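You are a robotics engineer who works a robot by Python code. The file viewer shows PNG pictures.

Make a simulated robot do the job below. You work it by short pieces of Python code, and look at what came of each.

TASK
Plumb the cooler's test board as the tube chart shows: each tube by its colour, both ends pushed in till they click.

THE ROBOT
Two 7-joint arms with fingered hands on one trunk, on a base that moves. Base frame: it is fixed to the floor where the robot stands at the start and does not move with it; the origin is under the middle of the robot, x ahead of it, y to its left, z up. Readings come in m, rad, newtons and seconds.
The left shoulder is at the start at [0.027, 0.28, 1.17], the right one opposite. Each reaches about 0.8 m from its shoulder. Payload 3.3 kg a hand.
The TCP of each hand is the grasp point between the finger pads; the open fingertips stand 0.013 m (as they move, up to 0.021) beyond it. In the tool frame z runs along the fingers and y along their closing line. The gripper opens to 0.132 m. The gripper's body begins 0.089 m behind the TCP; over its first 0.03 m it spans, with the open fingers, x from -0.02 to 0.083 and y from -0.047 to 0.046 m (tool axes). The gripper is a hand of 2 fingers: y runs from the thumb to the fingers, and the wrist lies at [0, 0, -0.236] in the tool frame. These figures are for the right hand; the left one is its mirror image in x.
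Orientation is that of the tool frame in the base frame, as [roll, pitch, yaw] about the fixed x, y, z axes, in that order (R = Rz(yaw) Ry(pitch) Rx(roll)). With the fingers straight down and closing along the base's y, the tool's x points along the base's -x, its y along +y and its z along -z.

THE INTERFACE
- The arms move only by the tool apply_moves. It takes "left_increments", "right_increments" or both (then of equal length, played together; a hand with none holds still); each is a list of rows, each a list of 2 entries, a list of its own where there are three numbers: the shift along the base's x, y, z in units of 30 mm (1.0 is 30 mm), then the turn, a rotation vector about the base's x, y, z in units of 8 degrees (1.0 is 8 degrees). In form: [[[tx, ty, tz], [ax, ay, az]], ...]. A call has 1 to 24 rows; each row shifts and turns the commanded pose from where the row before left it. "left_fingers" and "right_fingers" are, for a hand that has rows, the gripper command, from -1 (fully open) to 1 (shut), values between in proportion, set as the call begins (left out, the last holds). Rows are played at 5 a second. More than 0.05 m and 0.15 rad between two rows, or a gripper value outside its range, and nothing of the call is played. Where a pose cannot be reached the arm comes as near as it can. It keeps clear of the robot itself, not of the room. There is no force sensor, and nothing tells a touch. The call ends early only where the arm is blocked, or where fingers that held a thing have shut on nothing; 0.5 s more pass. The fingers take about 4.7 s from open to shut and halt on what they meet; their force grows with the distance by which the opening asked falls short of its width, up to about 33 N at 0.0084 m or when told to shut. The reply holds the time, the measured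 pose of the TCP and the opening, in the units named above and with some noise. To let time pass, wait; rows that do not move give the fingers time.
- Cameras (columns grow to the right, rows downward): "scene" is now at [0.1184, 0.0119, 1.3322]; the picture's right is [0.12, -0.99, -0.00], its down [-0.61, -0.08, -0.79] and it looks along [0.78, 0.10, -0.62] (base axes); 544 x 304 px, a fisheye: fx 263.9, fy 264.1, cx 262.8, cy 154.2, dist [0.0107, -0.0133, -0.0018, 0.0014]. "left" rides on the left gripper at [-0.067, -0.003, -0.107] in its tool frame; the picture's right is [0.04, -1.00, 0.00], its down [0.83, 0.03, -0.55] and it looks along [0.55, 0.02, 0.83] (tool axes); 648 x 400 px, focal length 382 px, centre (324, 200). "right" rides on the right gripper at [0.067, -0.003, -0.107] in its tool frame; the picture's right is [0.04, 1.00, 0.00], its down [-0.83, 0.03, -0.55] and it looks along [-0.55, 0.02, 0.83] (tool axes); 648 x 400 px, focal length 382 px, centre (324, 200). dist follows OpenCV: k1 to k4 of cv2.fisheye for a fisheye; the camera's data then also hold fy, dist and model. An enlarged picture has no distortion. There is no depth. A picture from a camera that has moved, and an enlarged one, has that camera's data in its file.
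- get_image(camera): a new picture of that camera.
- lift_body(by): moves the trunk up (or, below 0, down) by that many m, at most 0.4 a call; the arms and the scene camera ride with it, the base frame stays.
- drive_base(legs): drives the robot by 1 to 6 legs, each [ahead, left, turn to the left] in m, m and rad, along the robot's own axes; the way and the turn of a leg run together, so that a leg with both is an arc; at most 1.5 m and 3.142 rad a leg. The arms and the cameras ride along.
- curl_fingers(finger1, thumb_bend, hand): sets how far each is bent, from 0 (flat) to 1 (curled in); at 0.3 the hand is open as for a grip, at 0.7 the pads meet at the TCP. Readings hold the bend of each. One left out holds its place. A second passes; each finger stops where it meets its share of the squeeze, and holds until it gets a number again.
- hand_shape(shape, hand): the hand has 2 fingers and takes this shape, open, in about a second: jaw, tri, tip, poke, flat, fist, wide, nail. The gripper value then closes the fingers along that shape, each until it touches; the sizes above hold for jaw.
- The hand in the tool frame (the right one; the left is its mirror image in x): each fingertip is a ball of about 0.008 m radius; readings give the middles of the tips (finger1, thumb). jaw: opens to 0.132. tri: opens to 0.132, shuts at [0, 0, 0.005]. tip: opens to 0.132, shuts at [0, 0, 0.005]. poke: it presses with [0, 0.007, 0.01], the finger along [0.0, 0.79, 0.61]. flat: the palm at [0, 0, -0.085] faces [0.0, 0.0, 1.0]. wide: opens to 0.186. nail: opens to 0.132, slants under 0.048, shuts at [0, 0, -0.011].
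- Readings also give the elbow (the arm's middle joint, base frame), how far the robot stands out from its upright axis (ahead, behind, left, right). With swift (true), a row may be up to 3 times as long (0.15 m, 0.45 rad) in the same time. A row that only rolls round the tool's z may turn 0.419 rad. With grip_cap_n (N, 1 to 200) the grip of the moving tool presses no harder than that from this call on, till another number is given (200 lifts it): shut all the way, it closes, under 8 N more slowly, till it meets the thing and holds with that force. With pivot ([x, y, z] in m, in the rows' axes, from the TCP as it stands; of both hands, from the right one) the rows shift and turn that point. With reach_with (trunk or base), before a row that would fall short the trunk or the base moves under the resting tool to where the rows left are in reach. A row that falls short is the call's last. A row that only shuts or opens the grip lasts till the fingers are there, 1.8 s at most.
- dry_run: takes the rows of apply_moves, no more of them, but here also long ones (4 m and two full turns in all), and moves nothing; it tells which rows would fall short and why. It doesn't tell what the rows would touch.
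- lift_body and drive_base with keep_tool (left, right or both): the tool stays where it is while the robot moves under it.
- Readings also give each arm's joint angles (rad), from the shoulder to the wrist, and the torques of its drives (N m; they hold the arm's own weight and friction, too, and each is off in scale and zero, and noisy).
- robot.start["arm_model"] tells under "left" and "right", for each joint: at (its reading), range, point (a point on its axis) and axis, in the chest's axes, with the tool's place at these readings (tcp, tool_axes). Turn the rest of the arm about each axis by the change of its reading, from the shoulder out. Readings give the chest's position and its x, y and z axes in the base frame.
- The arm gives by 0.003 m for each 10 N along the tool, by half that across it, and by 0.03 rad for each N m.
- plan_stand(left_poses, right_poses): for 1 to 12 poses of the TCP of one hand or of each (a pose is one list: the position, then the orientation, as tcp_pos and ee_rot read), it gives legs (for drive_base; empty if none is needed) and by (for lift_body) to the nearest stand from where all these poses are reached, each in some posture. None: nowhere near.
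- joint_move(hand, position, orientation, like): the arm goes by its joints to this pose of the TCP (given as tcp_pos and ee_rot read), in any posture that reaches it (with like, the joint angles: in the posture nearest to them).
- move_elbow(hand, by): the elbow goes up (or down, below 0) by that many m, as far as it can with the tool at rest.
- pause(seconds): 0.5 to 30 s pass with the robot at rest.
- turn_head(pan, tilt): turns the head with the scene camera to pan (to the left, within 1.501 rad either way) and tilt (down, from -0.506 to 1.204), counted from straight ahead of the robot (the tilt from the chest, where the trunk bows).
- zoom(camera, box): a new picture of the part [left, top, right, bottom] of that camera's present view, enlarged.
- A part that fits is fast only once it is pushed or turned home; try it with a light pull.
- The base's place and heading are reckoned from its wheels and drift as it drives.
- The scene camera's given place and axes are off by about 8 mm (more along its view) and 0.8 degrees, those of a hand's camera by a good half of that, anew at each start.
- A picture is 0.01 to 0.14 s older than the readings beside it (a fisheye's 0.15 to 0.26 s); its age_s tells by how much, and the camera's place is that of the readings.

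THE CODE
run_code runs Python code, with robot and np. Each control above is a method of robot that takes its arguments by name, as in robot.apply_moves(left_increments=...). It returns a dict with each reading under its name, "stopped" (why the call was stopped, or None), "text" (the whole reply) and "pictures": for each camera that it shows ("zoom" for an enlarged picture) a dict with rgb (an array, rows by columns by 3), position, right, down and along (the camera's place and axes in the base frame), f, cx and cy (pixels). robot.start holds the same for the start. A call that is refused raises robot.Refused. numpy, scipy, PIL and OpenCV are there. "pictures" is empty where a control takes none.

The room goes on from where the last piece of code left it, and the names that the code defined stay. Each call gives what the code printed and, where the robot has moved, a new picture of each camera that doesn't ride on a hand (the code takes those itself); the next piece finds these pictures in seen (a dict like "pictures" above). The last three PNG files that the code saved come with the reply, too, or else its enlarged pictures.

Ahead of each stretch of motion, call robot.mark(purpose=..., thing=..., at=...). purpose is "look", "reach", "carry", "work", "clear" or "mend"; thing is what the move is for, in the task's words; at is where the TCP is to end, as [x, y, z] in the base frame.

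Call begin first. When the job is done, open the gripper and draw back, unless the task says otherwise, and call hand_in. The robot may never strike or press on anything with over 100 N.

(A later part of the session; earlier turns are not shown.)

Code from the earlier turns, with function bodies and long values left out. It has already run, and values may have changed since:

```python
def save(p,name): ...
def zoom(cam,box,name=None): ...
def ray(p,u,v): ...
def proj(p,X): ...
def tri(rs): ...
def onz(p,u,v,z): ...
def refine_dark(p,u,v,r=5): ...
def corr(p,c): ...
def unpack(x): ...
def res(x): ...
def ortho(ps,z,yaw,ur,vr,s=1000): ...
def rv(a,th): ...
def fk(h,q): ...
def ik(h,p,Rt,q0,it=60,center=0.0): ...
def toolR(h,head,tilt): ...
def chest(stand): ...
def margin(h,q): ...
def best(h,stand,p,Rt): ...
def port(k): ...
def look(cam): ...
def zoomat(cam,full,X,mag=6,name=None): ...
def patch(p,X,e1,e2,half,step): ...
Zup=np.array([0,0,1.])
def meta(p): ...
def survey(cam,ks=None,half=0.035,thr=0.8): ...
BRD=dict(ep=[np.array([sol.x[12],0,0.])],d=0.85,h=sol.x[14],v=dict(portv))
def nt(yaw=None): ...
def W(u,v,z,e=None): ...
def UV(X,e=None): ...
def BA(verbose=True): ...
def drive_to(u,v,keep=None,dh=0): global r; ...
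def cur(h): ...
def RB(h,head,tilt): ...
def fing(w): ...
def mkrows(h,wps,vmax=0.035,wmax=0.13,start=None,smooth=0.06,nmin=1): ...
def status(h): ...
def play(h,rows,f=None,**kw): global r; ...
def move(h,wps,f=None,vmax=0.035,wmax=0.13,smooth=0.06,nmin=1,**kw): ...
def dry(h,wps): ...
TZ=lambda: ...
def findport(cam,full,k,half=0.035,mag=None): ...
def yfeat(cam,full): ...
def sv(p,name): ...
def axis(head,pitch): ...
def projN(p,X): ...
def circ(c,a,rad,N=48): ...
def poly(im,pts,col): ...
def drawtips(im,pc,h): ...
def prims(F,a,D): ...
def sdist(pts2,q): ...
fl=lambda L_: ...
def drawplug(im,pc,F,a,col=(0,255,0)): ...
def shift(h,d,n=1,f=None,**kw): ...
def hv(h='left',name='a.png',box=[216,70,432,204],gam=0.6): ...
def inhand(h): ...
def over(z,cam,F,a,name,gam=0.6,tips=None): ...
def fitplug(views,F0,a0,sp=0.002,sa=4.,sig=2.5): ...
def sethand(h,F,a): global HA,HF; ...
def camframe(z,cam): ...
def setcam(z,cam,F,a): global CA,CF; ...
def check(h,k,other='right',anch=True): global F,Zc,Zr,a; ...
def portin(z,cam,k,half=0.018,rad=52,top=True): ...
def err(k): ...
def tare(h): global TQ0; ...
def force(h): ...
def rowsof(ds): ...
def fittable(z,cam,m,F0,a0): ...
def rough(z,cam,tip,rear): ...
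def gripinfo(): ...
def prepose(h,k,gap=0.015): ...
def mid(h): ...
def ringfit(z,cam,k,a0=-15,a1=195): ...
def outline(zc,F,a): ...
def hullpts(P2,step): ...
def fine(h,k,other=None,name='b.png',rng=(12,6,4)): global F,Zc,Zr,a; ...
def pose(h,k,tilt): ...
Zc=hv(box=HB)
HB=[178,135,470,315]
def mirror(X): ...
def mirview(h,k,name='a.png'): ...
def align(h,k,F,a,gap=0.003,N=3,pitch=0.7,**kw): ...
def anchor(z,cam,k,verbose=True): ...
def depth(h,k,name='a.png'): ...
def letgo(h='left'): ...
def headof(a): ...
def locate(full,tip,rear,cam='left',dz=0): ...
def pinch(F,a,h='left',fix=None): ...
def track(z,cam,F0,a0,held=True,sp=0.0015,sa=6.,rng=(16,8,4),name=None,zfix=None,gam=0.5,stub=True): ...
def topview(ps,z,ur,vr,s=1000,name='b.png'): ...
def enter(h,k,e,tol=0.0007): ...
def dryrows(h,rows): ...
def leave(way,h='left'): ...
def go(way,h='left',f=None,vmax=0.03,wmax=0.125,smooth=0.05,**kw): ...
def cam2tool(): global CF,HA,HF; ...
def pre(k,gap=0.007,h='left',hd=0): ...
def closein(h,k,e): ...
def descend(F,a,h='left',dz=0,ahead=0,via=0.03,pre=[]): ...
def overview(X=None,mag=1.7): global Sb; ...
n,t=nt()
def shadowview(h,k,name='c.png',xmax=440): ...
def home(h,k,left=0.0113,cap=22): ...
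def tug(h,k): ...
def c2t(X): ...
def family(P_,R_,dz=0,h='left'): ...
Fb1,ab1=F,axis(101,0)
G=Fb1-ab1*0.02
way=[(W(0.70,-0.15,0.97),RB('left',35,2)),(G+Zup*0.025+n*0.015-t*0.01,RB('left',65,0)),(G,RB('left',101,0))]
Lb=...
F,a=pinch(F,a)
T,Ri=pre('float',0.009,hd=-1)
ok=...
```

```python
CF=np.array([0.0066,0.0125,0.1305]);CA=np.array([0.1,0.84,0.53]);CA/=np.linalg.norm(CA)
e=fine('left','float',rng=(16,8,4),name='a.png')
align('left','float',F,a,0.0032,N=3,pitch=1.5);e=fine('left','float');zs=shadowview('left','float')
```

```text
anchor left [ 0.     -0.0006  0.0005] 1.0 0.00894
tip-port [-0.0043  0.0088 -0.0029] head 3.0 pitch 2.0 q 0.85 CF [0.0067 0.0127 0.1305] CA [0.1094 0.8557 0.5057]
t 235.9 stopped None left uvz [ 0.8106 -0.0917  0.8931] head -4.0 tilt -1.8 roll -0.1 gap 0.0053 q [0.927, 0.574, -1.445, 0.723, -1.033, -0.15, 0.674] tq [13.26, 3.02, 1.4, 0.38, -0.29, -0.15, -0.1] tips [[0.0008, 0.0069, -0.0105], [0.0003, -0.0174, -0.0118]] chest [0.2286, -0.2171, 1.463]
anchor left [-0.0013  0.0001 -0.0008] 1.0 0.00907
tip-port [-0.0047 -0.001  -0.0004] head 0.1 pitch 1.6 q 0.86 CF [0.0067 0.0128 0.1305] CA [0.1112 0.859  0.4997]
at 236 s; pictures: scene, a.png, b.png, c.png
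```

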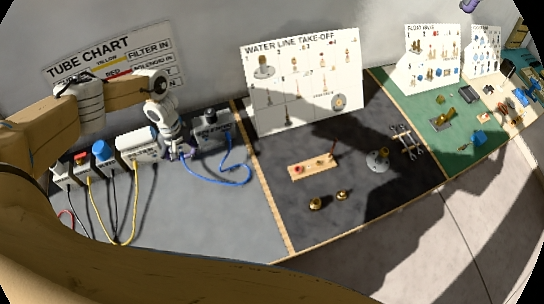

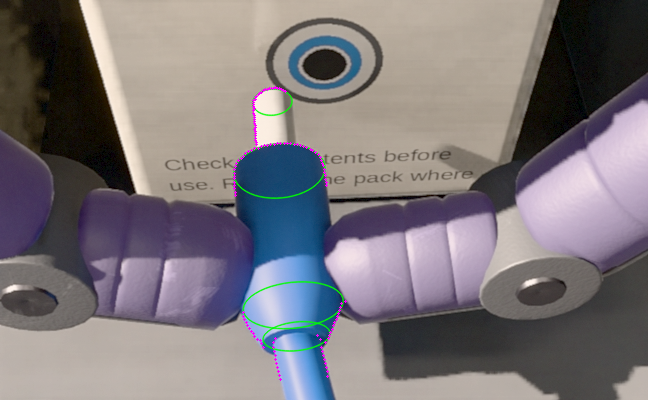

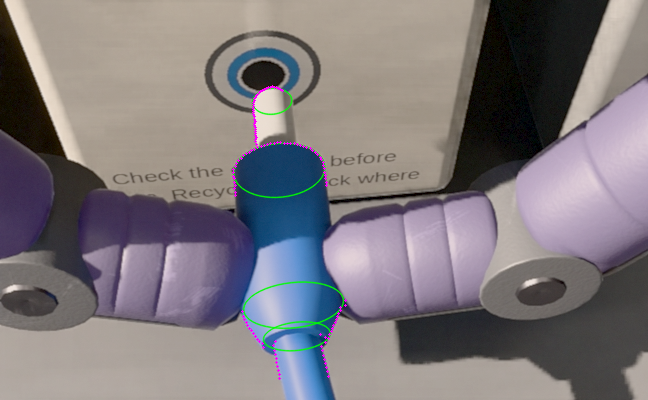

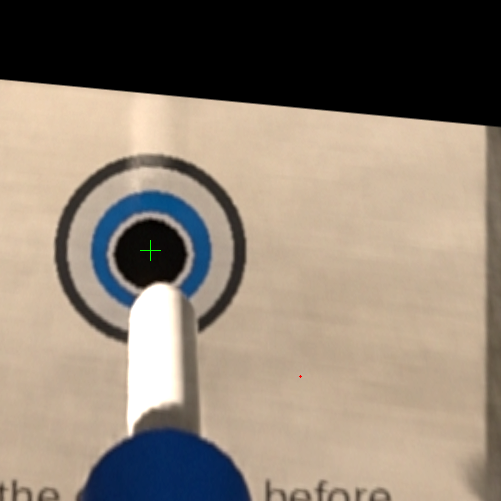

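```python
CF=CF*(1-1.4/140);THING='blue tube end into FLOAT'
play('left',rowsof([n*0.0017+t*0.0004]*2));e=fine('left','float');zs=shadowview('left','float');print(dryrows('left',rowsof([n*0.005]*6)))
```

```text
t 236.5 stopped None left uvz [ 0.8139 -0.0898  0.8946] head -4.0 tilt -1.9 roll -0.1 gap 0.0053 q [0.934, 0.565, -1.45, 0.695, -1.033, -0.138, 0.66] tq [13.26, 2.31, 1.47, 0.22, -0.23, -0.12, -0.01] tips [[0.0008, 0.0069, -0.0105], [0.0003, -0.0174, -0.0118]] chest [0.2286, -0.2171, 1.463]
anchor left [-0.0002  0.0002  0.0011] 0.99 0.00896
tip-port [-0.002  -0.0001  0.0014] head -0.2 pitch 1.5 q 0.83 CF [0.0067 0.0127 0.1292] CA [0.1083 0.8569 0.504 ]
z by shadow 1.19 mm 22
True
at 237 s; pictures: scene, b.png, c.png
```

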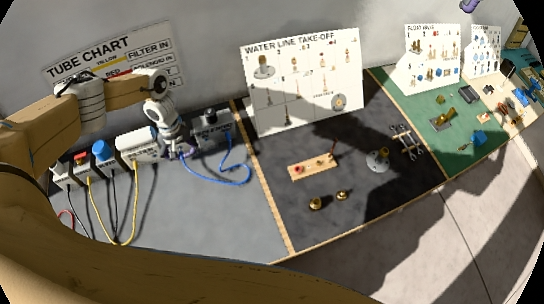

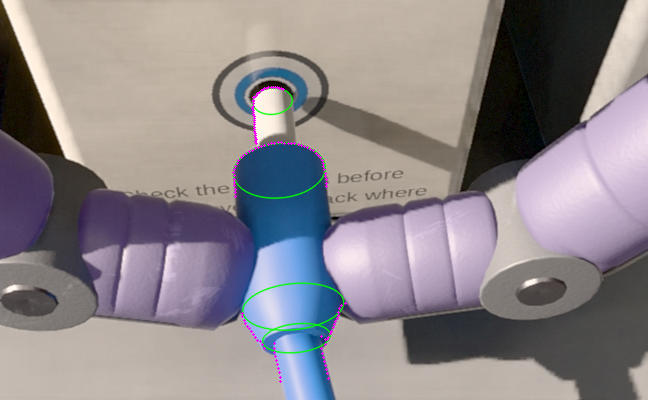

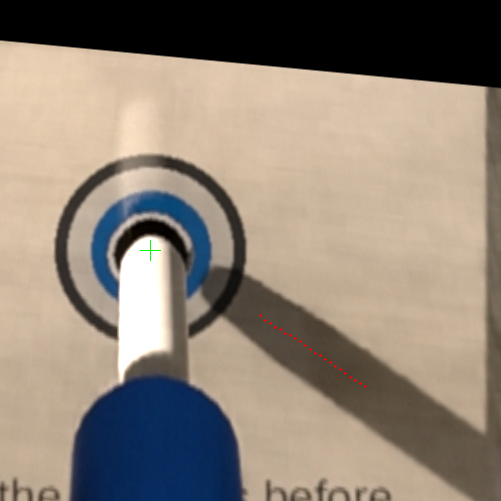

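```python
robot.mark(purpose='work',thing=THING,at=(cur('left')[0]+n*0.017).tolist())
tare('left');play('left',rowsof([n*0.0008-Zup*0.0011+t*0.0002,n*0.001,n*0.002,n*0.0022]));f=force('left');depth('left','float')
def seat(k,left=0.0113,cap=20):
    d=left+0.008
    play('left',rowsof([n*d/6]*6),f=1.0,grip_cap_n=cap);force('left');depth('left',k);hv(name='b.png',box=[280,215,388,282],gam=0.45)
    play('left',rowsof([-n*0.0039]*3));force('left');depth('left',k);hv(name='c.png',box=[280,215,388,282],gam=0.45)
if f[0]<3:seat('float',cap=18)
```

```text
t 237.6 stopped None left uvz [ 0.8208 -0.0905  0.8945] head -4.0 tilt -1.9 roll -0.1 gap 0.0053 q [0.946, 0.531, -1.468, 0.607, -1.028, -0.099, 0.62] tq [14.33, 2.43, 1.18, -0.56, 0.27, -0.2, -0.09] tips [[0.0008, 0.0069, -0.0105], [0.0003, -0.0174, -0.0118]] chest [0.2284, -0.2171, 1.463]
force u,v,z [ 1.7 -0.4 -0.5]
sleeve front - port (if no slip) [-0.0111 -0.0003 -0.0001]
t 239.4 stopped None left uvz [ 0.8356 -0.0912  0.8928] head -3.9 tilt -1.9 roll -0.2 gap 0.006 q [1.011, 0.346, -1.85, 0.255, -0.946, 0.288, 0.677] tq [18.6, 3.09, -0.53, -3.95, 2.62, -1.34, -0.08] tips [[0.0008, 0.0069, -0.0105], [0.0003, -0.0174, -0.0118]] chest [0.2245, -0.217, 1.4636]
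force u,v,z [11.1 -1.9 -0.1]
sleeve front - port (if no slip) [ 0.0035 -0.0007 -0.0008]
t 240.3 stopped None left uvz [ 0.8326 -0.0922  0.8945] head -4.0 tilt -1.5 roll -0.3 gap 0.006 q [1.007, 0.489, -1.682, 0.539, -0.967, 0.063, 0.7] tq [9.28, -0.01, 0.75, 1.28, -2.21, 1.08, 0.03] tips [[0.0008, 0.0069, -0.0105], [0.0003, -0.0174, -0.0118]] chest [0.2303, -0.2187, 1.4642]
force u,v,z [-8.   1.1 -0.4]
sleeve front - port (if no slip) [ 0.0008 -0.0004 -0.0001]
at 240 s; pictures: scene, b.png, a.png, c.png
```

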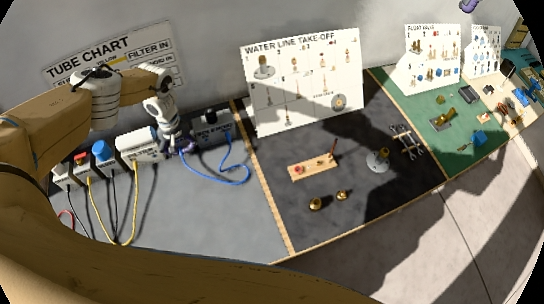

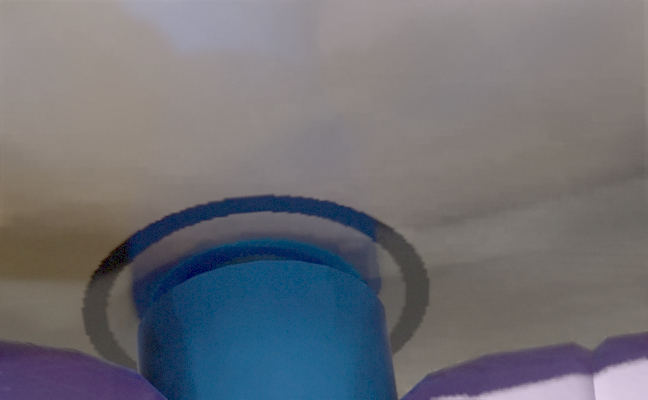

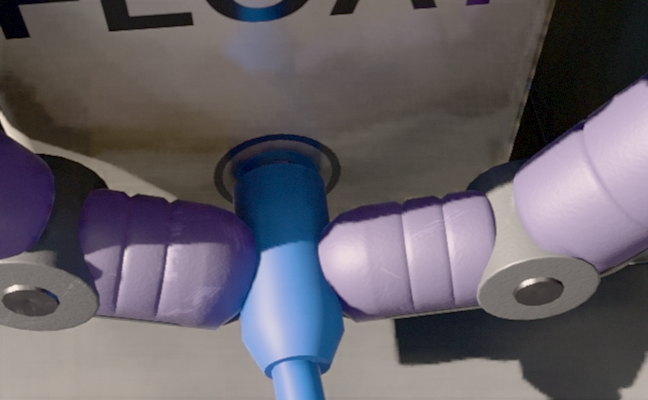

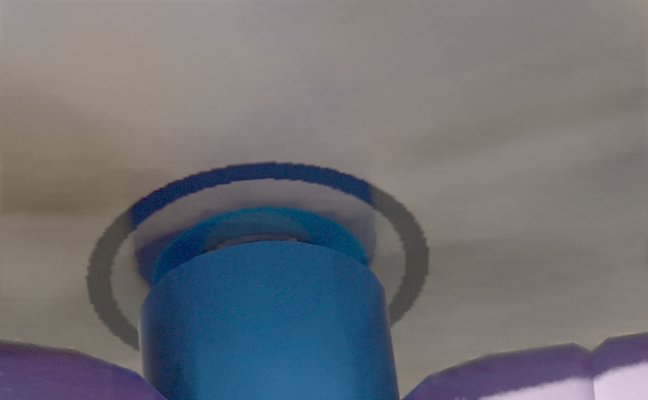

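```python
robot.mark(purpose='mend',thing=THING,at=(port('float')-n*0.02-Zup*0.011).tolist())
letgo()
go([(port('float')-n*0.0215-Zup*0.0105-t*0.001,RB('left',0,1.0))],vmax=0.005,wmax=0.04)
r=robot.lift_body(by=-0.09,keep_tool='left');status('left')
def inport(k,out,name='b.png'):
    global F,a
    z=anchor(hv(box=HB),'left',k);F,a,ql=track(z,'left',port(k)-n*out,n,held=False,stub=False,sp=0.001,zfix=BRD['h']-0.0002,name=name);setcam(z,'left',F,a)
    g=c2t(CF-CA*0.0165);print('front-port',UV(F)-UV(port(k)),headof(a).round(1),np.degrees(a[2]).round(1),round(ql,2),'grip point in tool',g);return g
g=inport('float',0.0027)
```

```text
t 242.3 stopped None left uvz [ 0.8317 -0.0898  0.8916] head -4.1 tilt -1.8 roll -0.2 gap 0.0291 q [1.004, 0.459, -1.7, 0.476, -0.967, 0.103, 0.681] tq [13.33, 2.31, 0.81, -0.97, -0.12, -0.02, -0.01] tips [[-0.0001, 0.0218, -0.0109], [-0.0009, -0.0231, -0.0106]] chest [0.2278, -0.2181, 1.4631]
t 244.1 stopped None left uvz [ 0.8263 -0.0863  0.8923] head 0.3 tilt 0.8 roll 0.1 gap 0.0289 q [0.965, 0.593, -1.59, 0.754, -0.944, -0.089, 0.819] tq [13.43, 2.13, 1.59, -0.51, -0.07, -0.05, -0.04] tips [[-0.0001, 0.0218, -0.0109], [-0.0009, -0.0231, -0.0106]] chest [0.2278, -0.2179, 1.4631]
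t 246.1 stopped None left uvz [ 0.8268 -0.0861  0.8941] head 0.3 tilt 0.8 roll 0.1 gap 0.0289 q [1.107, 0.812, -1.496, 1.199, -1.192, -0.209, 1.018] tq [12.28, 1.8, 2.93, 0.2, 0.05, 0.05, -0.07] tips [[-0.0001, 0.0218, -0.0109], [-0.0009, -0.0231, -0.0106]] chest [0.2275, -0.2174, 1.3745]
anchor left [-0.0003 -0.0002  0.0007] 0.97 0.00898
front-port [-0.0028 -0.0002 -0.0003] 1.7 3.7 0.94 grip point in tool [ 0.0035  0.0014 -0.0073]
at 246 s; pictures: scene, a.png, b.png
```

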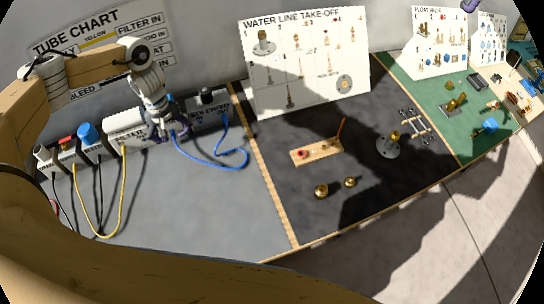

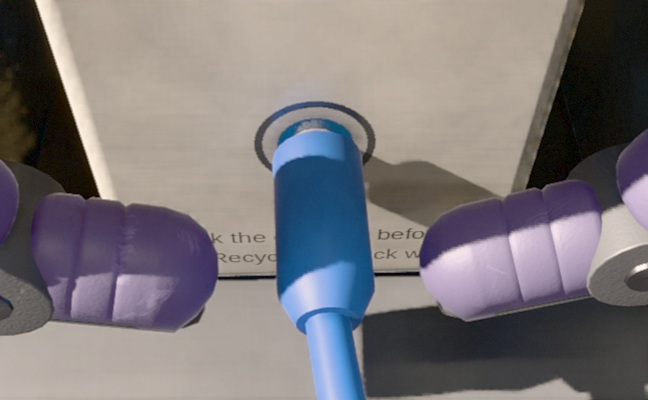

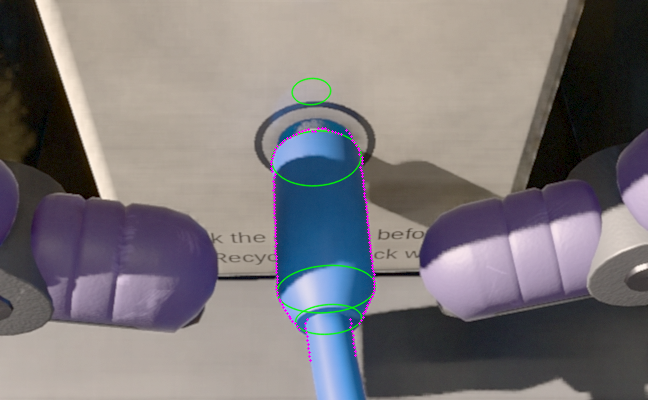

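```python
play('left',rowsof([n*0.001-t*0.0008-Zup*0.0013]*2));g=inport('float',0.0027)
if -0.0122<g[2]<-0.009:
    play('left',rowsof([n*0]),f=1.0,grip_cap_n=28);g=inport('float',0.0027)
```

```text
t 246.9 stopped None left uvz [ 0.8276 -0.0855  0.89  ] head 0.3 tilt 0.8 roll 0.1 gap 0.0289 q [1.103, 0.799, -1.499, 1.173, -1.182, -0.204, 1.004] tq [12.39, 2.73, 3.12, 0.54, 0.02, -0.1, 0.0] tips [[-0.0001, 0.0218, -0.0109], [-0.0009, -0.0231, -0.0106]] chest [0.2275, -0.2175, 1.3745]
anchor left [-0.0004 -0.0008  0.0003] 0.96 0.00899
front-port [-0.0029 -0.0002 -0.0003] 1.7 3.4 0.92 grip point in tool [ 0.002   0.0003 -0.0111]
t 248.6 stopped None left uvz [ 0.8275 -0.0872  0.8905] head 0.3 tilt 0.8 roll 0.1 gap 0.0081 q [1.103, 0.798, -1.499, 1.173, -1.182, -0.206, 1.004] tq [13.43, 3.43, 3.13, 0.47, -0.45, -0.19, 0.04] tips [[0.0, 0.0095, -0.0126], [0.0002, -0.0129, -0.0128]] chest [0.2278, -0.2178, 1.3744]
anchor left [ 0.0006 -0.0003  0.0001] 0.96 0.00888
front-port [-0.0024 -0.0002 -0.0002] 0.9 2.0 0.81 grip point in tool [ 0.0024 -0.0001 -0.0124]
at 249 s; pictures: scene, a.png, b.png
```

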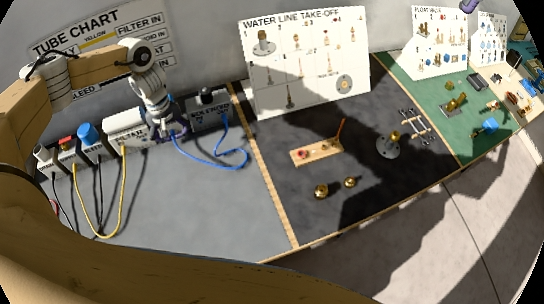

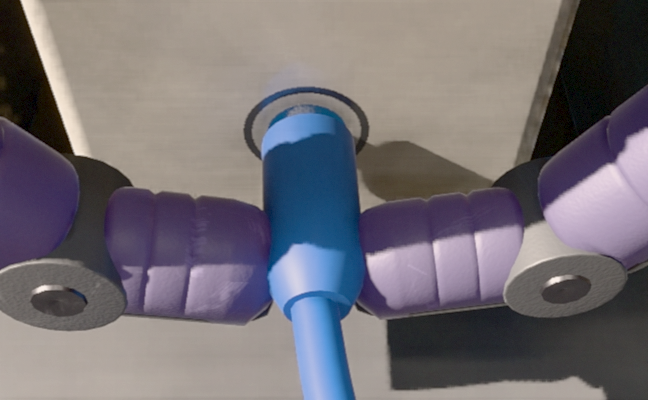

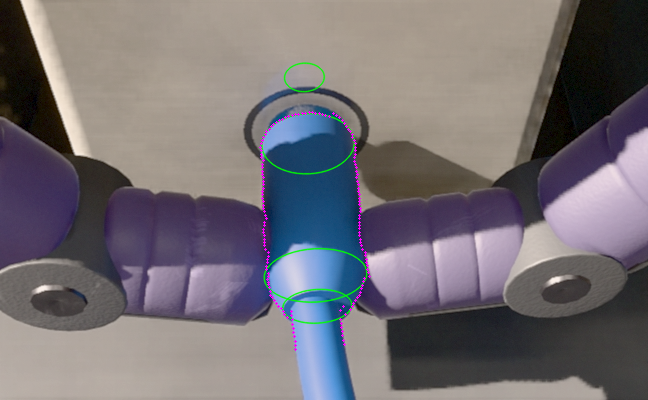

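```python
robot.mark(purpose='work',thing=THING,at=(cur('left')[0]+n*0.003).tolist())
CB=[280,225,388,292]
tare('left');play('left',rowsof([n*0.0032]*2));force('left');depth('left','float');hv(name='b.png',box=CB,gam=0.45)
play('left',rowsof([n*0.0028]*2));force('left');depth('left','float');hv(name='c.png',box=CB,gam=0.45)
```

```text
t 249.5 stopped None left uvz [ 0.8312 -0.086   0.8889] head 0.0 tilt 0.9 roll 0.1 gap 0.0077 q [1.107, 0.787, -1.503, 1.14, -1.176, -0.195, 0.979] tq [17.17, 5.36, 4.19, -2.13, 1.19, -1.61, -0.07] tips [[0.0005, 0.0113, -0.0122], [0.0002, -0.0129, -0.0128]] chest [0.2274, -0.2176, 1.3732]
force u,v,z [ 8.4 -0.8 -0.1]
sleeve front - port (if no slip) [ 0.0012 -0.0002  0.    ]
t 250.3 stopped None left uvz [ 0.8323 -0.0872  0.8899] head -0.0 tilt 0.9 roll -0.1 gap 0.0076 q [1.11, 0.775, -1.508, 1.107, -1.175, -0.183, 0.958] tq [21.44, 6.61, 5.37, -4.19, 3.48, -3.4, -0.07] tips [[-0.0007, 0.0097, -0.012], [0.0002, -0.0129, -0.0128]] chest [0.225, -0.2175, 1.3744]
force u,v,z [19.  -2.5 -1.6]
sleeve front - port (if no slip) [ 0.002  -0.     -0.0003]
at 250 s; pictures: scene, b.png, a.png, c.png
```

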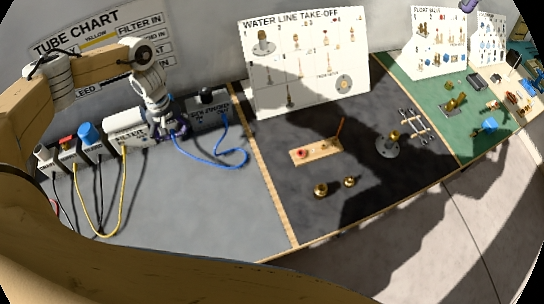

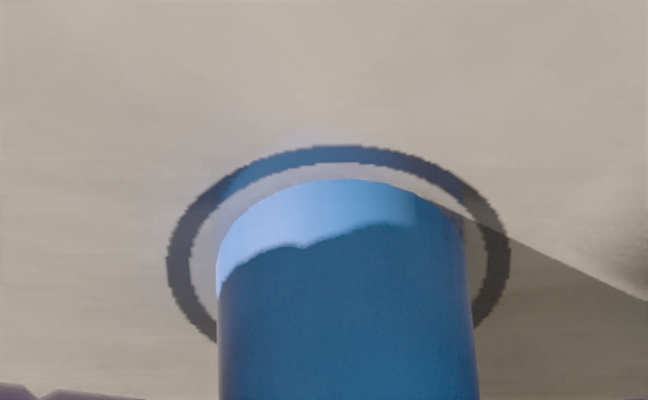

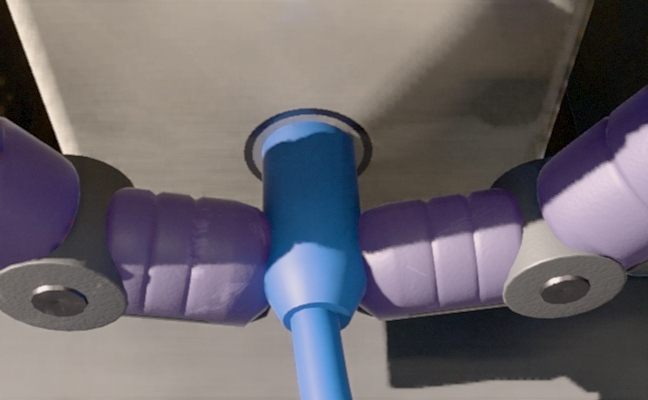

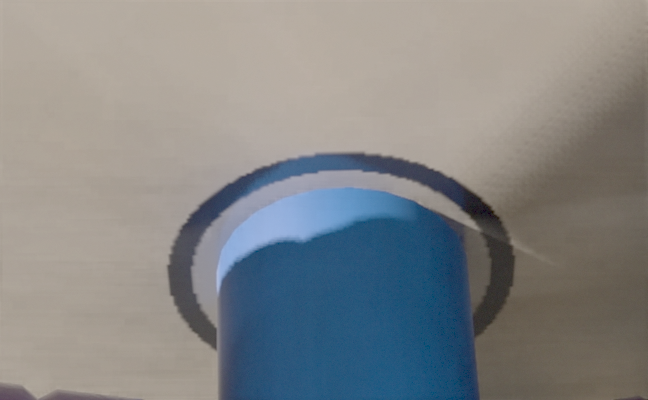

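```python
play('left',rowsof([-n*0.0037]*4));force('left');depth('left','float');hv(name='c.png',box=CB,gam=0.45)
```

```text
t 251.6 stopped None left uvz [ 0.8313 -0.0875  0.8892] head 0.4 tilt 1.2 roll 0.1 gap 0.0072 q [1.101, 0.801, -1.492, 1.183, -1.182, -0.216, 1.007] tq [11.05, 0.57, 2.86, 2.69, -1.34, 1.5, 0.01] tips [[-0.0003, 0.0103, -0.0115], [0.0002, -0.014, -0.0123]] chest [0.2304, -0.2181, 1.3741]
force u,v,z [-7.7 -1.5  0.6]
sleeve front - port (if no slip) [-0.     -0.0005  0.0005]
at 252 s; pictures: scene, a.png, c.png
```

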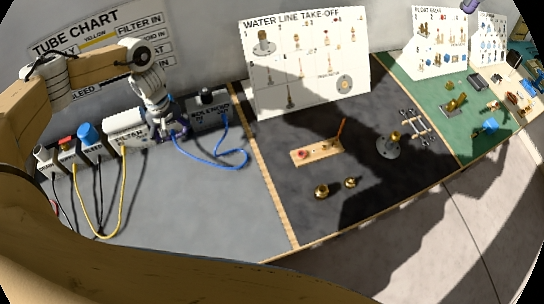

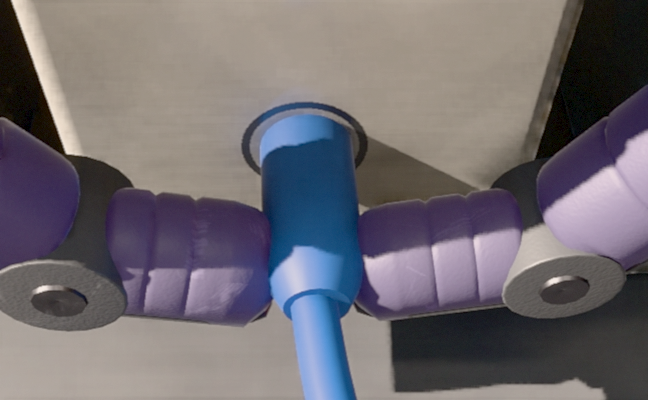

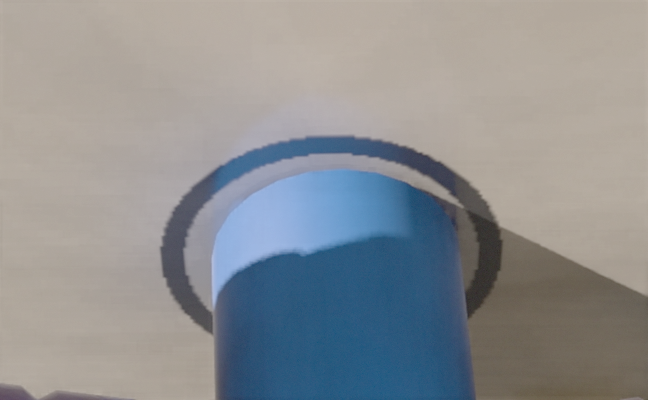

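```python
play('left',rowsof([-n*0.0021]));force('left');depth('left','float');hv(name='c.png',box=CB,gam=0.45)
```

```text
t 252.2 stopped None left uvz [ 0.8287 -0.0874  0.8902] head 0.4 tilt 1.1 roll 0.1 gap 0.007 q [1.1, 0.805, -1.491, 1.194, -1.185, -0.22, 1.018] tq [9.99, 0.06, 2.73, 3.14, -1.32, 1.74, 0.0] tips [[-0.0003, 0.0103, -0.0115], [0.0002, -0.014, -0.0123]] chest [0.2305, -0.218, 1.3741]
force u,v,z [-8.6 -2.1 -1.2]
sleeve front - port (if no slip) [-0.0021 -0.0007  0.0009]
at 252 s; pictures: scene, a.png, c.png
```

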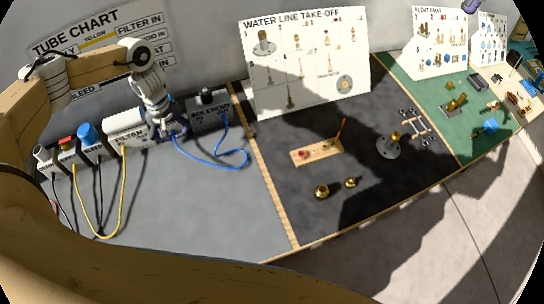

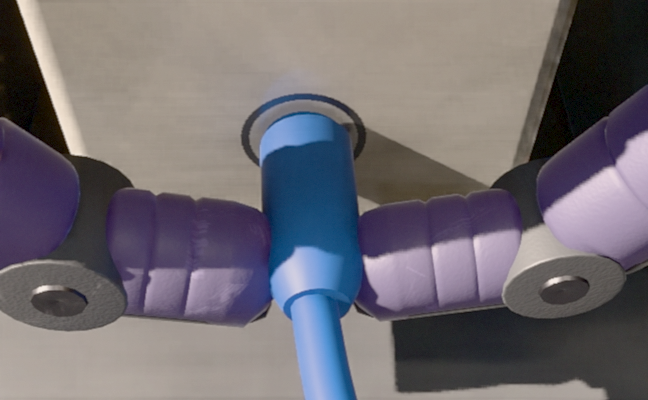

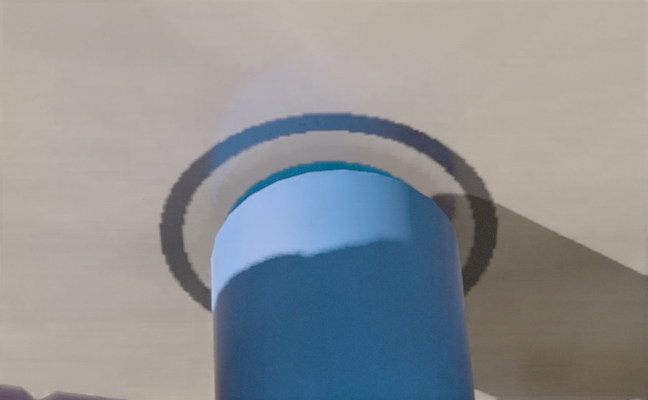

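```python
robot.mark(purpose='mend',thing=THING,at=(cur('left')[0]-n*0.015).tolist())
play('left',rowsof([-n*0.0037]*3),f=1.0,grip_cap_n=15)
e=fine('left','float',rng=(20,8,4));zs=shadowview('left','float')
```

```text
t 253.2 stopped None left uvz [ 0.8132 -0.0879  0.8898] head 0.3 tilt 1.1 roll 0.1 gap 0.0075 q [1.079, 0.826, -1.48, 1.274, -1.187, -0.25, 1.066] tq [12.43, 2.21, 3.35, 0.78, -0.22, -0.11, -0.01] tips [[-0.0003, 0.0103, -0.0115], [0.0002, -0.014, -0.0123]] chest [0.2291, -0.2173, 1.3738]
anchor left [0.0007 0.0008 0.0005] 1.0 0.00888
tip-port [-0.0031  0.0006  0.0005] head 2.6 pitch 2.4 q 0.94 CF [0.0032 0.0162 0.1283] CA [0.0833 0.8411 0.5344]
at 254 s; pictures: scene, b.png, c.png
```

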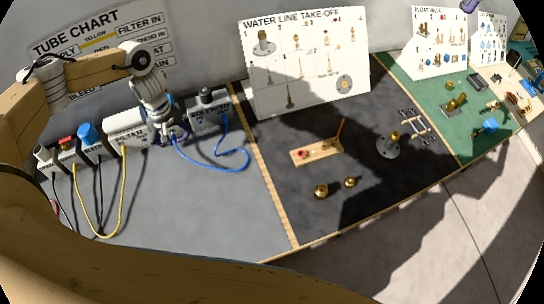

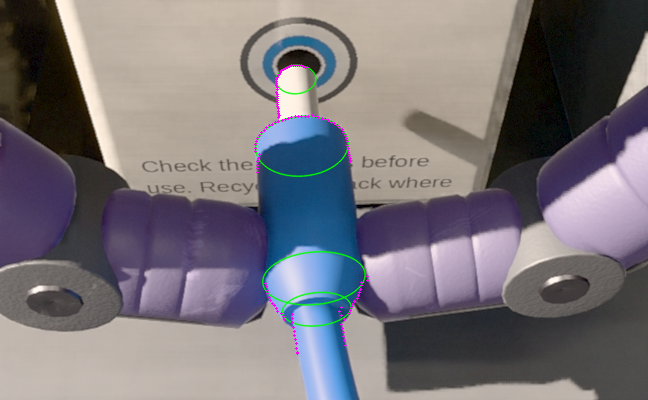

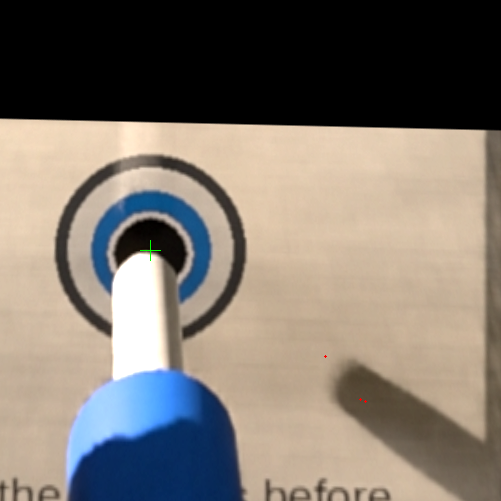

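```python
def seat(k,left=0.0113,cap=26,back=0.0100):
    d=left+0.008
    play('left',rowsof([n*d/6]*6),f=1.0,grip_cap_n=cap);force('left');depth('left',k);hv(name='b.png',box=CB,gam=0.45)
    play('left',rowsof([-n*back/3]*3));force('left');depth('left',k);hv(name='c.png',box=CB,gam=0.45)
robot.mark(purpose='work',thing=THING,at=(cur('left')[0]+n*0.018).tolist())
tare('left');play('left',rowsof([n*0.0015-Zup*0.0005-t*0.0005,n*0.0015,n*0.002,n*0.002]));f=force('left');depth('left','float')
if f[0]<3.3:seat('float')
```

```text
t 255.5 stopped None left uvz [ 0.8193 -0.0871  0.8889] head 0.1 tilt 1.0 roll 0.1 gap 0.0075 q [1.086, 0.813, -1.484, 1.229, -1.183, -0.232, 1.033] tq [12.23, 2.91, 2.76, -0.25, -0.11, -0.36, -0.06] tips [[-0.0004, 0.0111, -0.0109], [0.0002, -0.014, -0.0123]] chest [0.2278, -0.2182, 1.3737]
force u,v,z [ 1.4  0.5 -2.4]
sleeve front - port (if no slip) [-0.0111  0.0001 -0.0004]
t 257.0 stopped None left uvz [ 0.8333 -0.0869  0.8896] head -0.0 tilt 0.9 roll -0.1 gap 0.0073 q [1.105, 0.775, -1.497, 1.108, -1.178, -0.192, 0.958] tq [19.17, 5.41, 4.85, -3.21, 2.92, -2.69, -0.07] tips [[-0.0001, 0.0102, -0.0116], [0.0002, -0.014, -0.0123]] chest [0.2244, -0.2167, 1.3735]
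force u,v,z [15.5 -1.7 -1.1]
sleeve front - port (if no slip) [ 0.0016  0.0003 -0.0006]
t 258.0 stopped None left uvz [ 0.8314 -0.0876  0.8895] head 0.2 tilt 1.1 roll 0.2 gap 0.0072 q [1.096, 0.798, -1.484, 1.169, -1.182, -0.216, 0.995] tq [11.8, 1.93, 2.78, 1.37, -1.05, 0.68, 0.01] tips [[-0.0001, 0.0102, -0.0116], [0.0002, -0.014, -0.0123]] chest [0.23, -0.2178, 1.3728]
force u,v,z [-4.2  0.7  2.3]
sleeve front - port (if no slip) [0.     0.0004 0.0002]
at 258 s; pictures: scene, b.png, a.png, c.png
```

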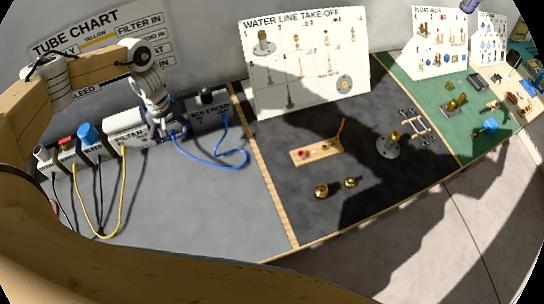

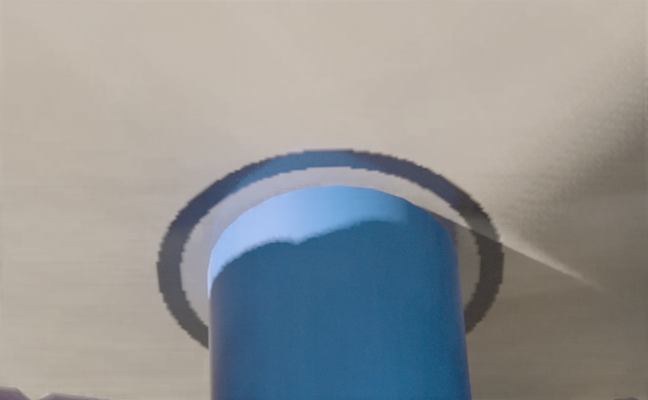

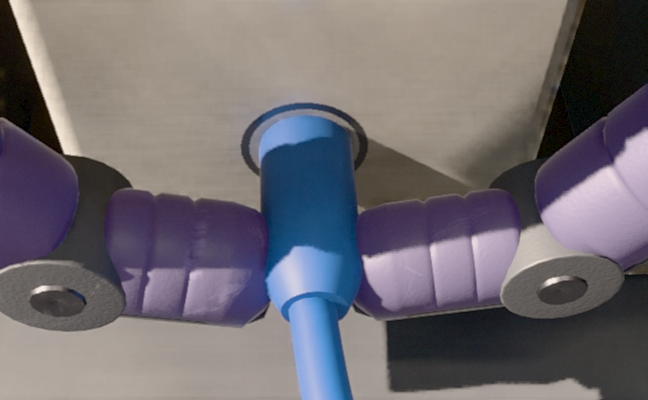

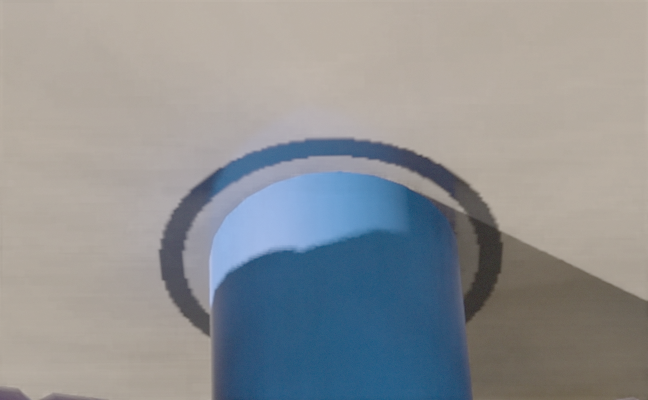

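```python
robot.mark(purpose='clear',thing='blue tube',at=(cur('left')[0]-n*0.02+Zup*0.04).tolist())
letgo();hv(name='a.png',box=HB)
for nm,P_,R_ in(('red2',W(0.534,0.372,0.858),RB('left',176,0)),('red1 later',W(0.57,0.04,0.858),RB('left',98,0)),('red1 later b',W(0.53,0.12,0.858),RB('left',98,0)),('sin',W(0.84,-0.173,0.891),RB('left',0,1))):
    for dz in(0,0.03):print(nm,dz);family(P_,R_,dz)
```

```text
t 259.3 stopped None left uvz [ 0.832  -0.0874  0.8896] head 0.2 tilt 1.0 roll 0.2 gap 0.0281 q [1.1, 0.789, -1.487, 1.147, -1.182, -0.208, 0.981] tq [12.89, 2.51, 3.04, 0.2, 0.0, -0.04, -0.04] tips [[0.0007, 0.0223, -0.0106], [0.0001, -0.0228, -0.011]] chest [0.2287, -0.2183, 1.3734]
red2 0
   [ 1.72  2.43 -2.55  1.52 -0.69 -0.07  2.86]
   [ 0.27  1.45 -2.54  1.52  0.7  -0.08 -2.47]
   [ 0.04  1.48 -2.26  1.53  0.65 -0.06 -2.51]
   [-0.22  1.49 -1.96  1.53  0.61 -0.05 -2.53]
   [-0.46  1.5  -1.7   1.53  0.59 -0.04 -2.55]
   [-0.67  1.5  -1.46  1.54  0.57 -0.03 -2.56]
   [-1.02  0.39  1.1   1.4  -1.24 -0.45  2.43]
red2 0.03
   [ 1.9   2.5  -2.55  1.38 -0.77 -0.13  2.71]
   [ 0.2   1.32 -2.54  1.39  0.74 -0.11 -2.36]
   [-0.05  1.38 -2.16  1.41  0.63 -0.06 -2.45]
   [-0.29  1.4  -1.85  1.41  0.57 -0.03 -2.5 ]
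   [-0.54  1.41 -1.54  1.42  0.51 -0.01 -2.55]
   [-0.78  1.4  -1.24  1.43  0.45  0.   -2.6 ]
   [-1.12  1.36 -0.78  1.44  0.34  0.03 -2.68]
   [-1.02  0.43  0.95  1.3  -1.09 -0.39  2.4 ]
red1 later 0
   [ 0.23  1.18 -1.2   2.18 -0.91 -0.83  2.98]
   [ 0.06  1.15 -0.98  2.18 -0.99 -0.84  2.96]
   [-0.16  1.07 -0.67  2.17 -1.12 -0.87  2.91]
   [-0.32  0.94 -0.38  2.16 -1.29 -0.91  2.86]
   [-0.39  0.82 -0.21  2.15 -1.43 -0.94  2.82]
   [-0.59 -0.07  0.13  2.19  0.77 -1.6  -0.1 ]
   [-0.58 -0.21  0.32  2.2   0.39 -1.58  0.05]
   [-0.55 -0.3   0.45  2.2   0.12 -1.58  0.15]
   [-0.5  -0.38  0.6   2.2  -0.14 -1.58  0.26]
red1 later 0.03
   [ 0.78  1.11 -2.    2.07 -0.54 -0.77  2.98]
   [ 0.65  1.13 -1.82  2.07 -0.6  -0.78  2.95]
   [ 0.44  1.15 -1.56  2.06 -0.67 -0.8   2.9 ]
   [ 0.21  1.14 -1.26  2.06 -0.76 -0.82  2.84]
   [-0.03  1.09 -0.94  2.05 -0.85 -0.84  2.77]
   [-0.24  1.   -0.62  2.04 -0.97 -0.88  2.69]
   [-0.4   0.85 -0.32  2.03 -1.12 -0.94  2.58]
   [-0.47  0.68 -0.1   2.02 -1.27 -1.    2.48]
   [-0.52 -0.33  0.52  2.08  0.   -1.47  0.2 ]
   [-0.5  -0.35  0.6   2.08 -0.21 -1.48  0.34]
   [-0.48 -0.36  0.66  2.07 -0.39 -1.48  0.47]
red1 later b 0
   [ 0.85  1.34 -2.43  2.22  0.   -0.81  2.56]
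   [ 0.67  1.37 -2.21  2.22 -0.05 -0.81  2.54]
   [ 0.43  1.4  -1.94  2.22 -0.1  -0.81  2.52]
   [ 0.15  1.41 -1.62  2.22 -0.15 -0.81  2.5 ]
   [-0.13  1.4  -1.3   2.22 -0.19 -0.81  2.48]
   [-0.44  1.38 -0.94  2.22 -0.26 -0.81  2.46]
   [-0.82  1.27 -0.46  2.22 -0.39 -0.82  2.4 ]
   [-1.    0.74  0.19  2.2  -0.95 -0.88  2.19]
   [-0.95  0.55  0.34  2.19 -1.14 -0.92  2.12]
   [-0.83  0.28  0.56  2.17 -1.45 -0.98  2.02]
red1 later b 0.03
   [ 0.77  1.23 -2.41  2.1   0.06 -0.77  2.6 ]
   [ 0.62  1.28 -2.21  2.1   0.   -0.77  2.56]
   [ 0.41  1.31 -1.95  2.1  -0.06 -0.77  2.52]
   [ 0.13  1.32 -1.62  2.1  -0.12 -0.77  2.48]
   [-0.15  1.32 -1.28  2.1  -0.18 -0.78  2.44]
   [-0.45  1.28 -0.92  2.1  -0.25 -0.78  2.38]
   [-0.79  1.13 -0.44  2.1  -0.41 -0.8   2.28]
   [-0.91  0.97 -0.18  2.09 -0.55 -0.82  2.17]
   [-0.95  0.76  0.05  2.08 -0.73 -0.86  2.05]
   [-0.92  0.47  0.3   2.07 -0.97 -0.93  1.87]
   [-0.87  0.32  0.43  2.06 -1.09 -0.97  1.77]
   [-0.64 -0.08  0.86  2.02 -1.45 -1.14  1.48]
sin 0
   [ 1.42  0.4  -2.31  0.92 -0.81  0.31  1.39]
   [ 1.37  0.42 -2.14  0.87 -0.93  0.23  1.26]
   [ 1.31  0.43 -1.97  0.81 -1.03  0.14  1.15]
   [ 1.26  0.44 -1.8   0.75 -1.11  0.05  1.04]
   [ 1.2   0.44 -1.61  0.69 -1.18 -0.08  0.92]
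   [ 1.15  0.43 -1.39  0.63 -1.24 -0.23  0.8 ]
   [ 1.09  0.42 -1.17  0.59 -1.27 -0.4   0.69]
   [ 1.04  0.41 -0.97  0.56 -1.29 -0.56  0.59]
   [ 0.99  0.4  -0.79  0.56 -1.29 -0.7   0.51]
   [ 0.55  0.09  0.14  1.08 -0.11 -1.61 -0.95]
   [ 0.56  0.11  0.18  1.05 -0.33 -1.61 -0.78]
   [ 0.59  0.14  0.2   1.   -0.6  -1.58 -0.55]
sin 0.03
   [ 1.33  0.34 -2.33  0.77 -0.76  0.35  1.36]
   [ 1.28  0.35 -2.17  0.7  -0.88  0.29  1.23]
   [ 1.23  0.35 -1.99  0.62 -0.98  0.2   1.08]
   [ 1.19  0.34 -1.83  0.54 -1.05  0.11  0.96]
   [ 1.15  0.32 -1.64  0.44 -1.11 -0.    0.81]
   [ 1.11  0.3  -1.43  0.35 -1.14 -0.16  0.66]
   [ 1.08  0.31 -1.18  0.32 -1.15 -0.35  0.51]
   [ 1.03  0.33 -0.96  0.34 -1.14 -0.53  0.41]
   [ 0.97  0.34 -0.76  0.39 -1.13 -0.7   0.32]
   [ 0.93  0.34 -0.61  0.43 -1.11 -0.82  0.25]
   [ 0.56  0.09  0.12  0.94  0.01 -1.49 -1.06]
   [ 0.58  0.15  0.13  0.89 -0.44 -1.46 -0.65]
   [ 0.56  0.11  0.13  0.93 -0.17 -1.49 -0.9 ]
at 259 s; pictures: scene, a.png
```

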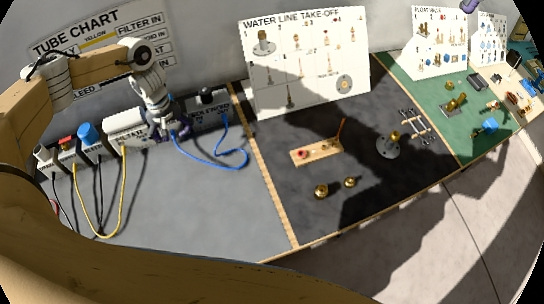

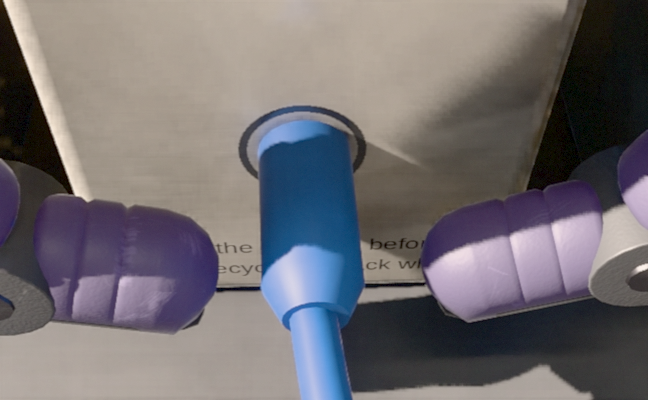

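```python
robot.mark(purpose='reach',thing='red tube',at=W(0.534,0.372,0.858).tolist())
ok=leave([(W(0.76,-0.02,0.97),RB('left',-35,0)),(W(0.66,0.2,0.96),RB('left',-115,0)),(W(0.54,0.372,0.905),RB('left',-184,0))])
if ok:Lb=look('left');sv(Lb,'a.png')
Sb=survey('scene',ks=['fout','sin'],half=0.015,thr=0.75);overview(W(0.75,0.0,0.87),1.8)
```

```text
t 266.6 stopped None left uvz [0.5391 0.3725 0.9026] head 175.7 tilt 0.2 roll -0.2 gap 0.0285 q [0.497, 1.707, -2.573, 1.693, 0.497, 0.016, -2.663] tq [-2.89, 10.85, -3.52, -0.75, -0.09, 0.06, -0.05] tips [[0.0007, 0.0223, -0.0106], [0.0001, -0.0228, -0.011]] chest [0.2273, -0.2145, 1.3745]
scene [('fout', 0.93), ('sin', 0.86)]
at 267 s; pictures: scene, a.png, c.png
```

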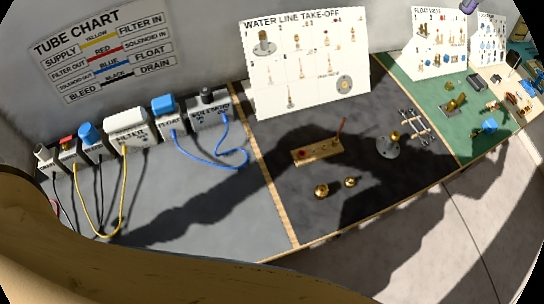

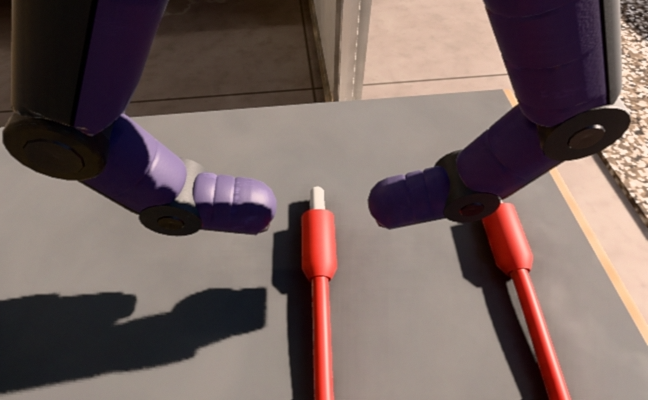

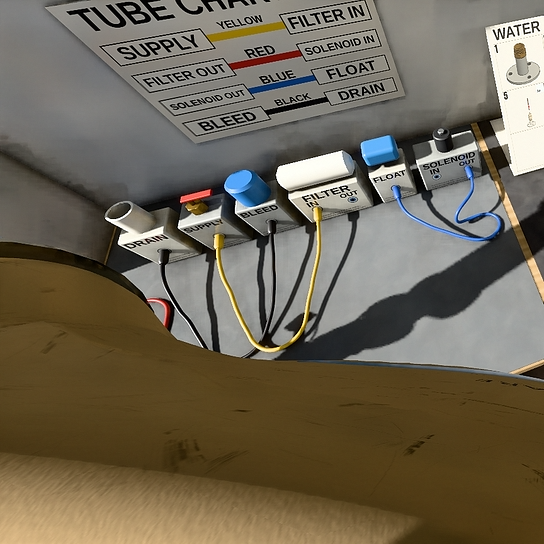

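```python
ZG=-0.0037
F,a=locate(Lb,(317,190),(320,278))
F,a=descend(F,a,via=0);force('left')
```

```text
plug [0.5186 0.3733 0.8697] 175.6 0.4 0.99
t 267.8 stopped None left uvz [0.5382 0.3718 0.8598] head 175.9 tilt 0.2 roll 0.1 gap 0.0288 q [0.229, 1.482, -2.452, 1.541, 0.649, -0.066, -2.503] tq [-1.99, 11.41, -3.83, -0.05, 0.05, 0.02, -0.05] tips [[0.0007, 0.0223, -0.0106], [0.0006, -0.0216, -0.0113]] chest [0.2273, -0.2147, 1.3742]
in tool [ 0.0194  0.0008 -0.0103] [ 1.      0.0018 -0.009 ] 0.99
force u,v,z [ 0.2 -0.5  2. ]
at 268 s; pictures: scene, c.png, b.png
```

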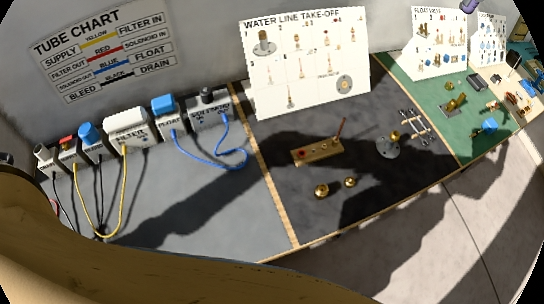

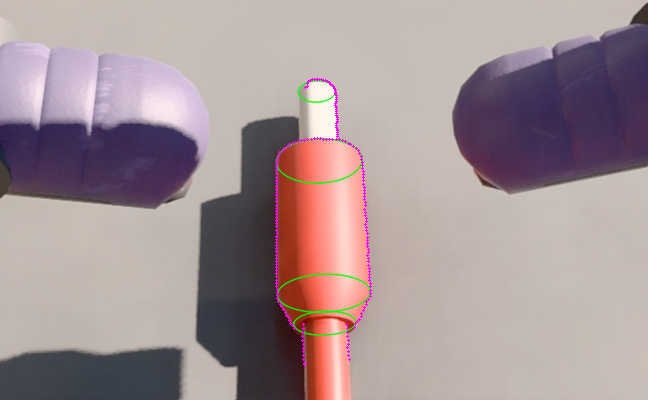

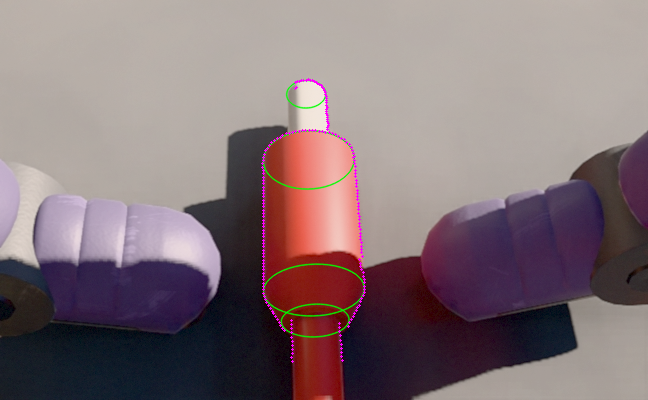

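```python
p,Rm=cur('left');F,a=pinch(F,a,fix=Rm[:,0]*0.0015-Zup*0.0005);cam2tool()
robot.mark(purpose='carry',thing='red tube',at=(port('sin')-n*0.017-Zup*0.011).tolist())
play('left',rowsof([Zup*0.005,Zup*0.008]))
ok=go([(W(0.50,0.31,0.882),RB('left',-145,0)),(W(0.495,0.16,0.882),RB('left',-105,0)),(W(0.535,0.0,0.885),RB('left',-82,0)),(W(0.585,-0.15,0.90),RB('left',-76,0))],vmax=0.022,wmax=0.11,f=1.0,grip_cap_n=14)
hv(box=HB,name='b.png');overview(W(0.62,0.05,0.87),1.8)
```

```text
t 268.2 stopped None left uvz [0.5358 0.3724 0.8613] head 175.9 tilt 0.2 roll 0.1 gap 0.0283 q [0.222, 1.478, -2.456, 1.539, 0.66, -0.07, -2.501] tq [-3.49, 10.59, -4.6, -0.58, -0.08, 0.0, 0.03] tips [[0.0007, 0.0223, -0.0106], [0.0006, -0.0216, -0.0113]] chest [0.2274, -0.2149, 1.3741]
t 269.7 stopped None left uvz [0.5356 0.3725 0.8608] head 175.7 tilt 0.2 roll 0.1 gap 0.0102 q [0.222, 1.477, -2.456, 1.539, 0.66, -0.07, -2.501] tq [-2.85, 11.98, -4.27, -0.28, -0.02, -0.12, -0.05] tips [[-0.0001, 0.0119, -0.0109], [0.0006, -0.0147, -0.012]] chest [0.2274, -0.2146, 1.3741]
in tool [ 0.0163 -0.     -0.0092] [ 1.     -0.0041 -0.0056] 0.99 [0.0031 0.013  0.1283] [0.0457 0.8336 0.5505]
[ 0.0156 -0.0012 -0.0112] [ 1.0001 -0.0045 -0.0056]
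t 270.5 stopped None left uvz [0.5346 0.3708 0.8734] head 175.7 tilt 0.2 roll 0.3 gap 0.0096 q [0.239, 1.534, -2.447, 1.597, 0.635, -0.061, -2.548] tq [-2.57, 11.79, -4.01, -0.77, -0.11, 0.03, -0.02] tips [[-0.0001, 0.0119, -0.0109], [0.0006, -0.0147, -0.012]] chest [0.2272, -0.2147, 1.3741]
t 277.5 stopped None left uvz [ 0.5858 -0.1503  0.9   ] head -76.2 tilt -0.6 roll 0.1 gap 0.0084 q [1.222, 0.515, -1.901, 2.002, -1.236, -0.48, 0.803] tq [11.19, -0.08, 3.07, 1.91, 0.04, -0.13, -0.05] tips [[-0.0005, 0.0094, -0.0104], [0.0002, -0.0144, -0.0123]] chest [0.2269, -0.2176, 1.3725]
at 278 s; pictures: scene, a.png, b.png, c.png
```

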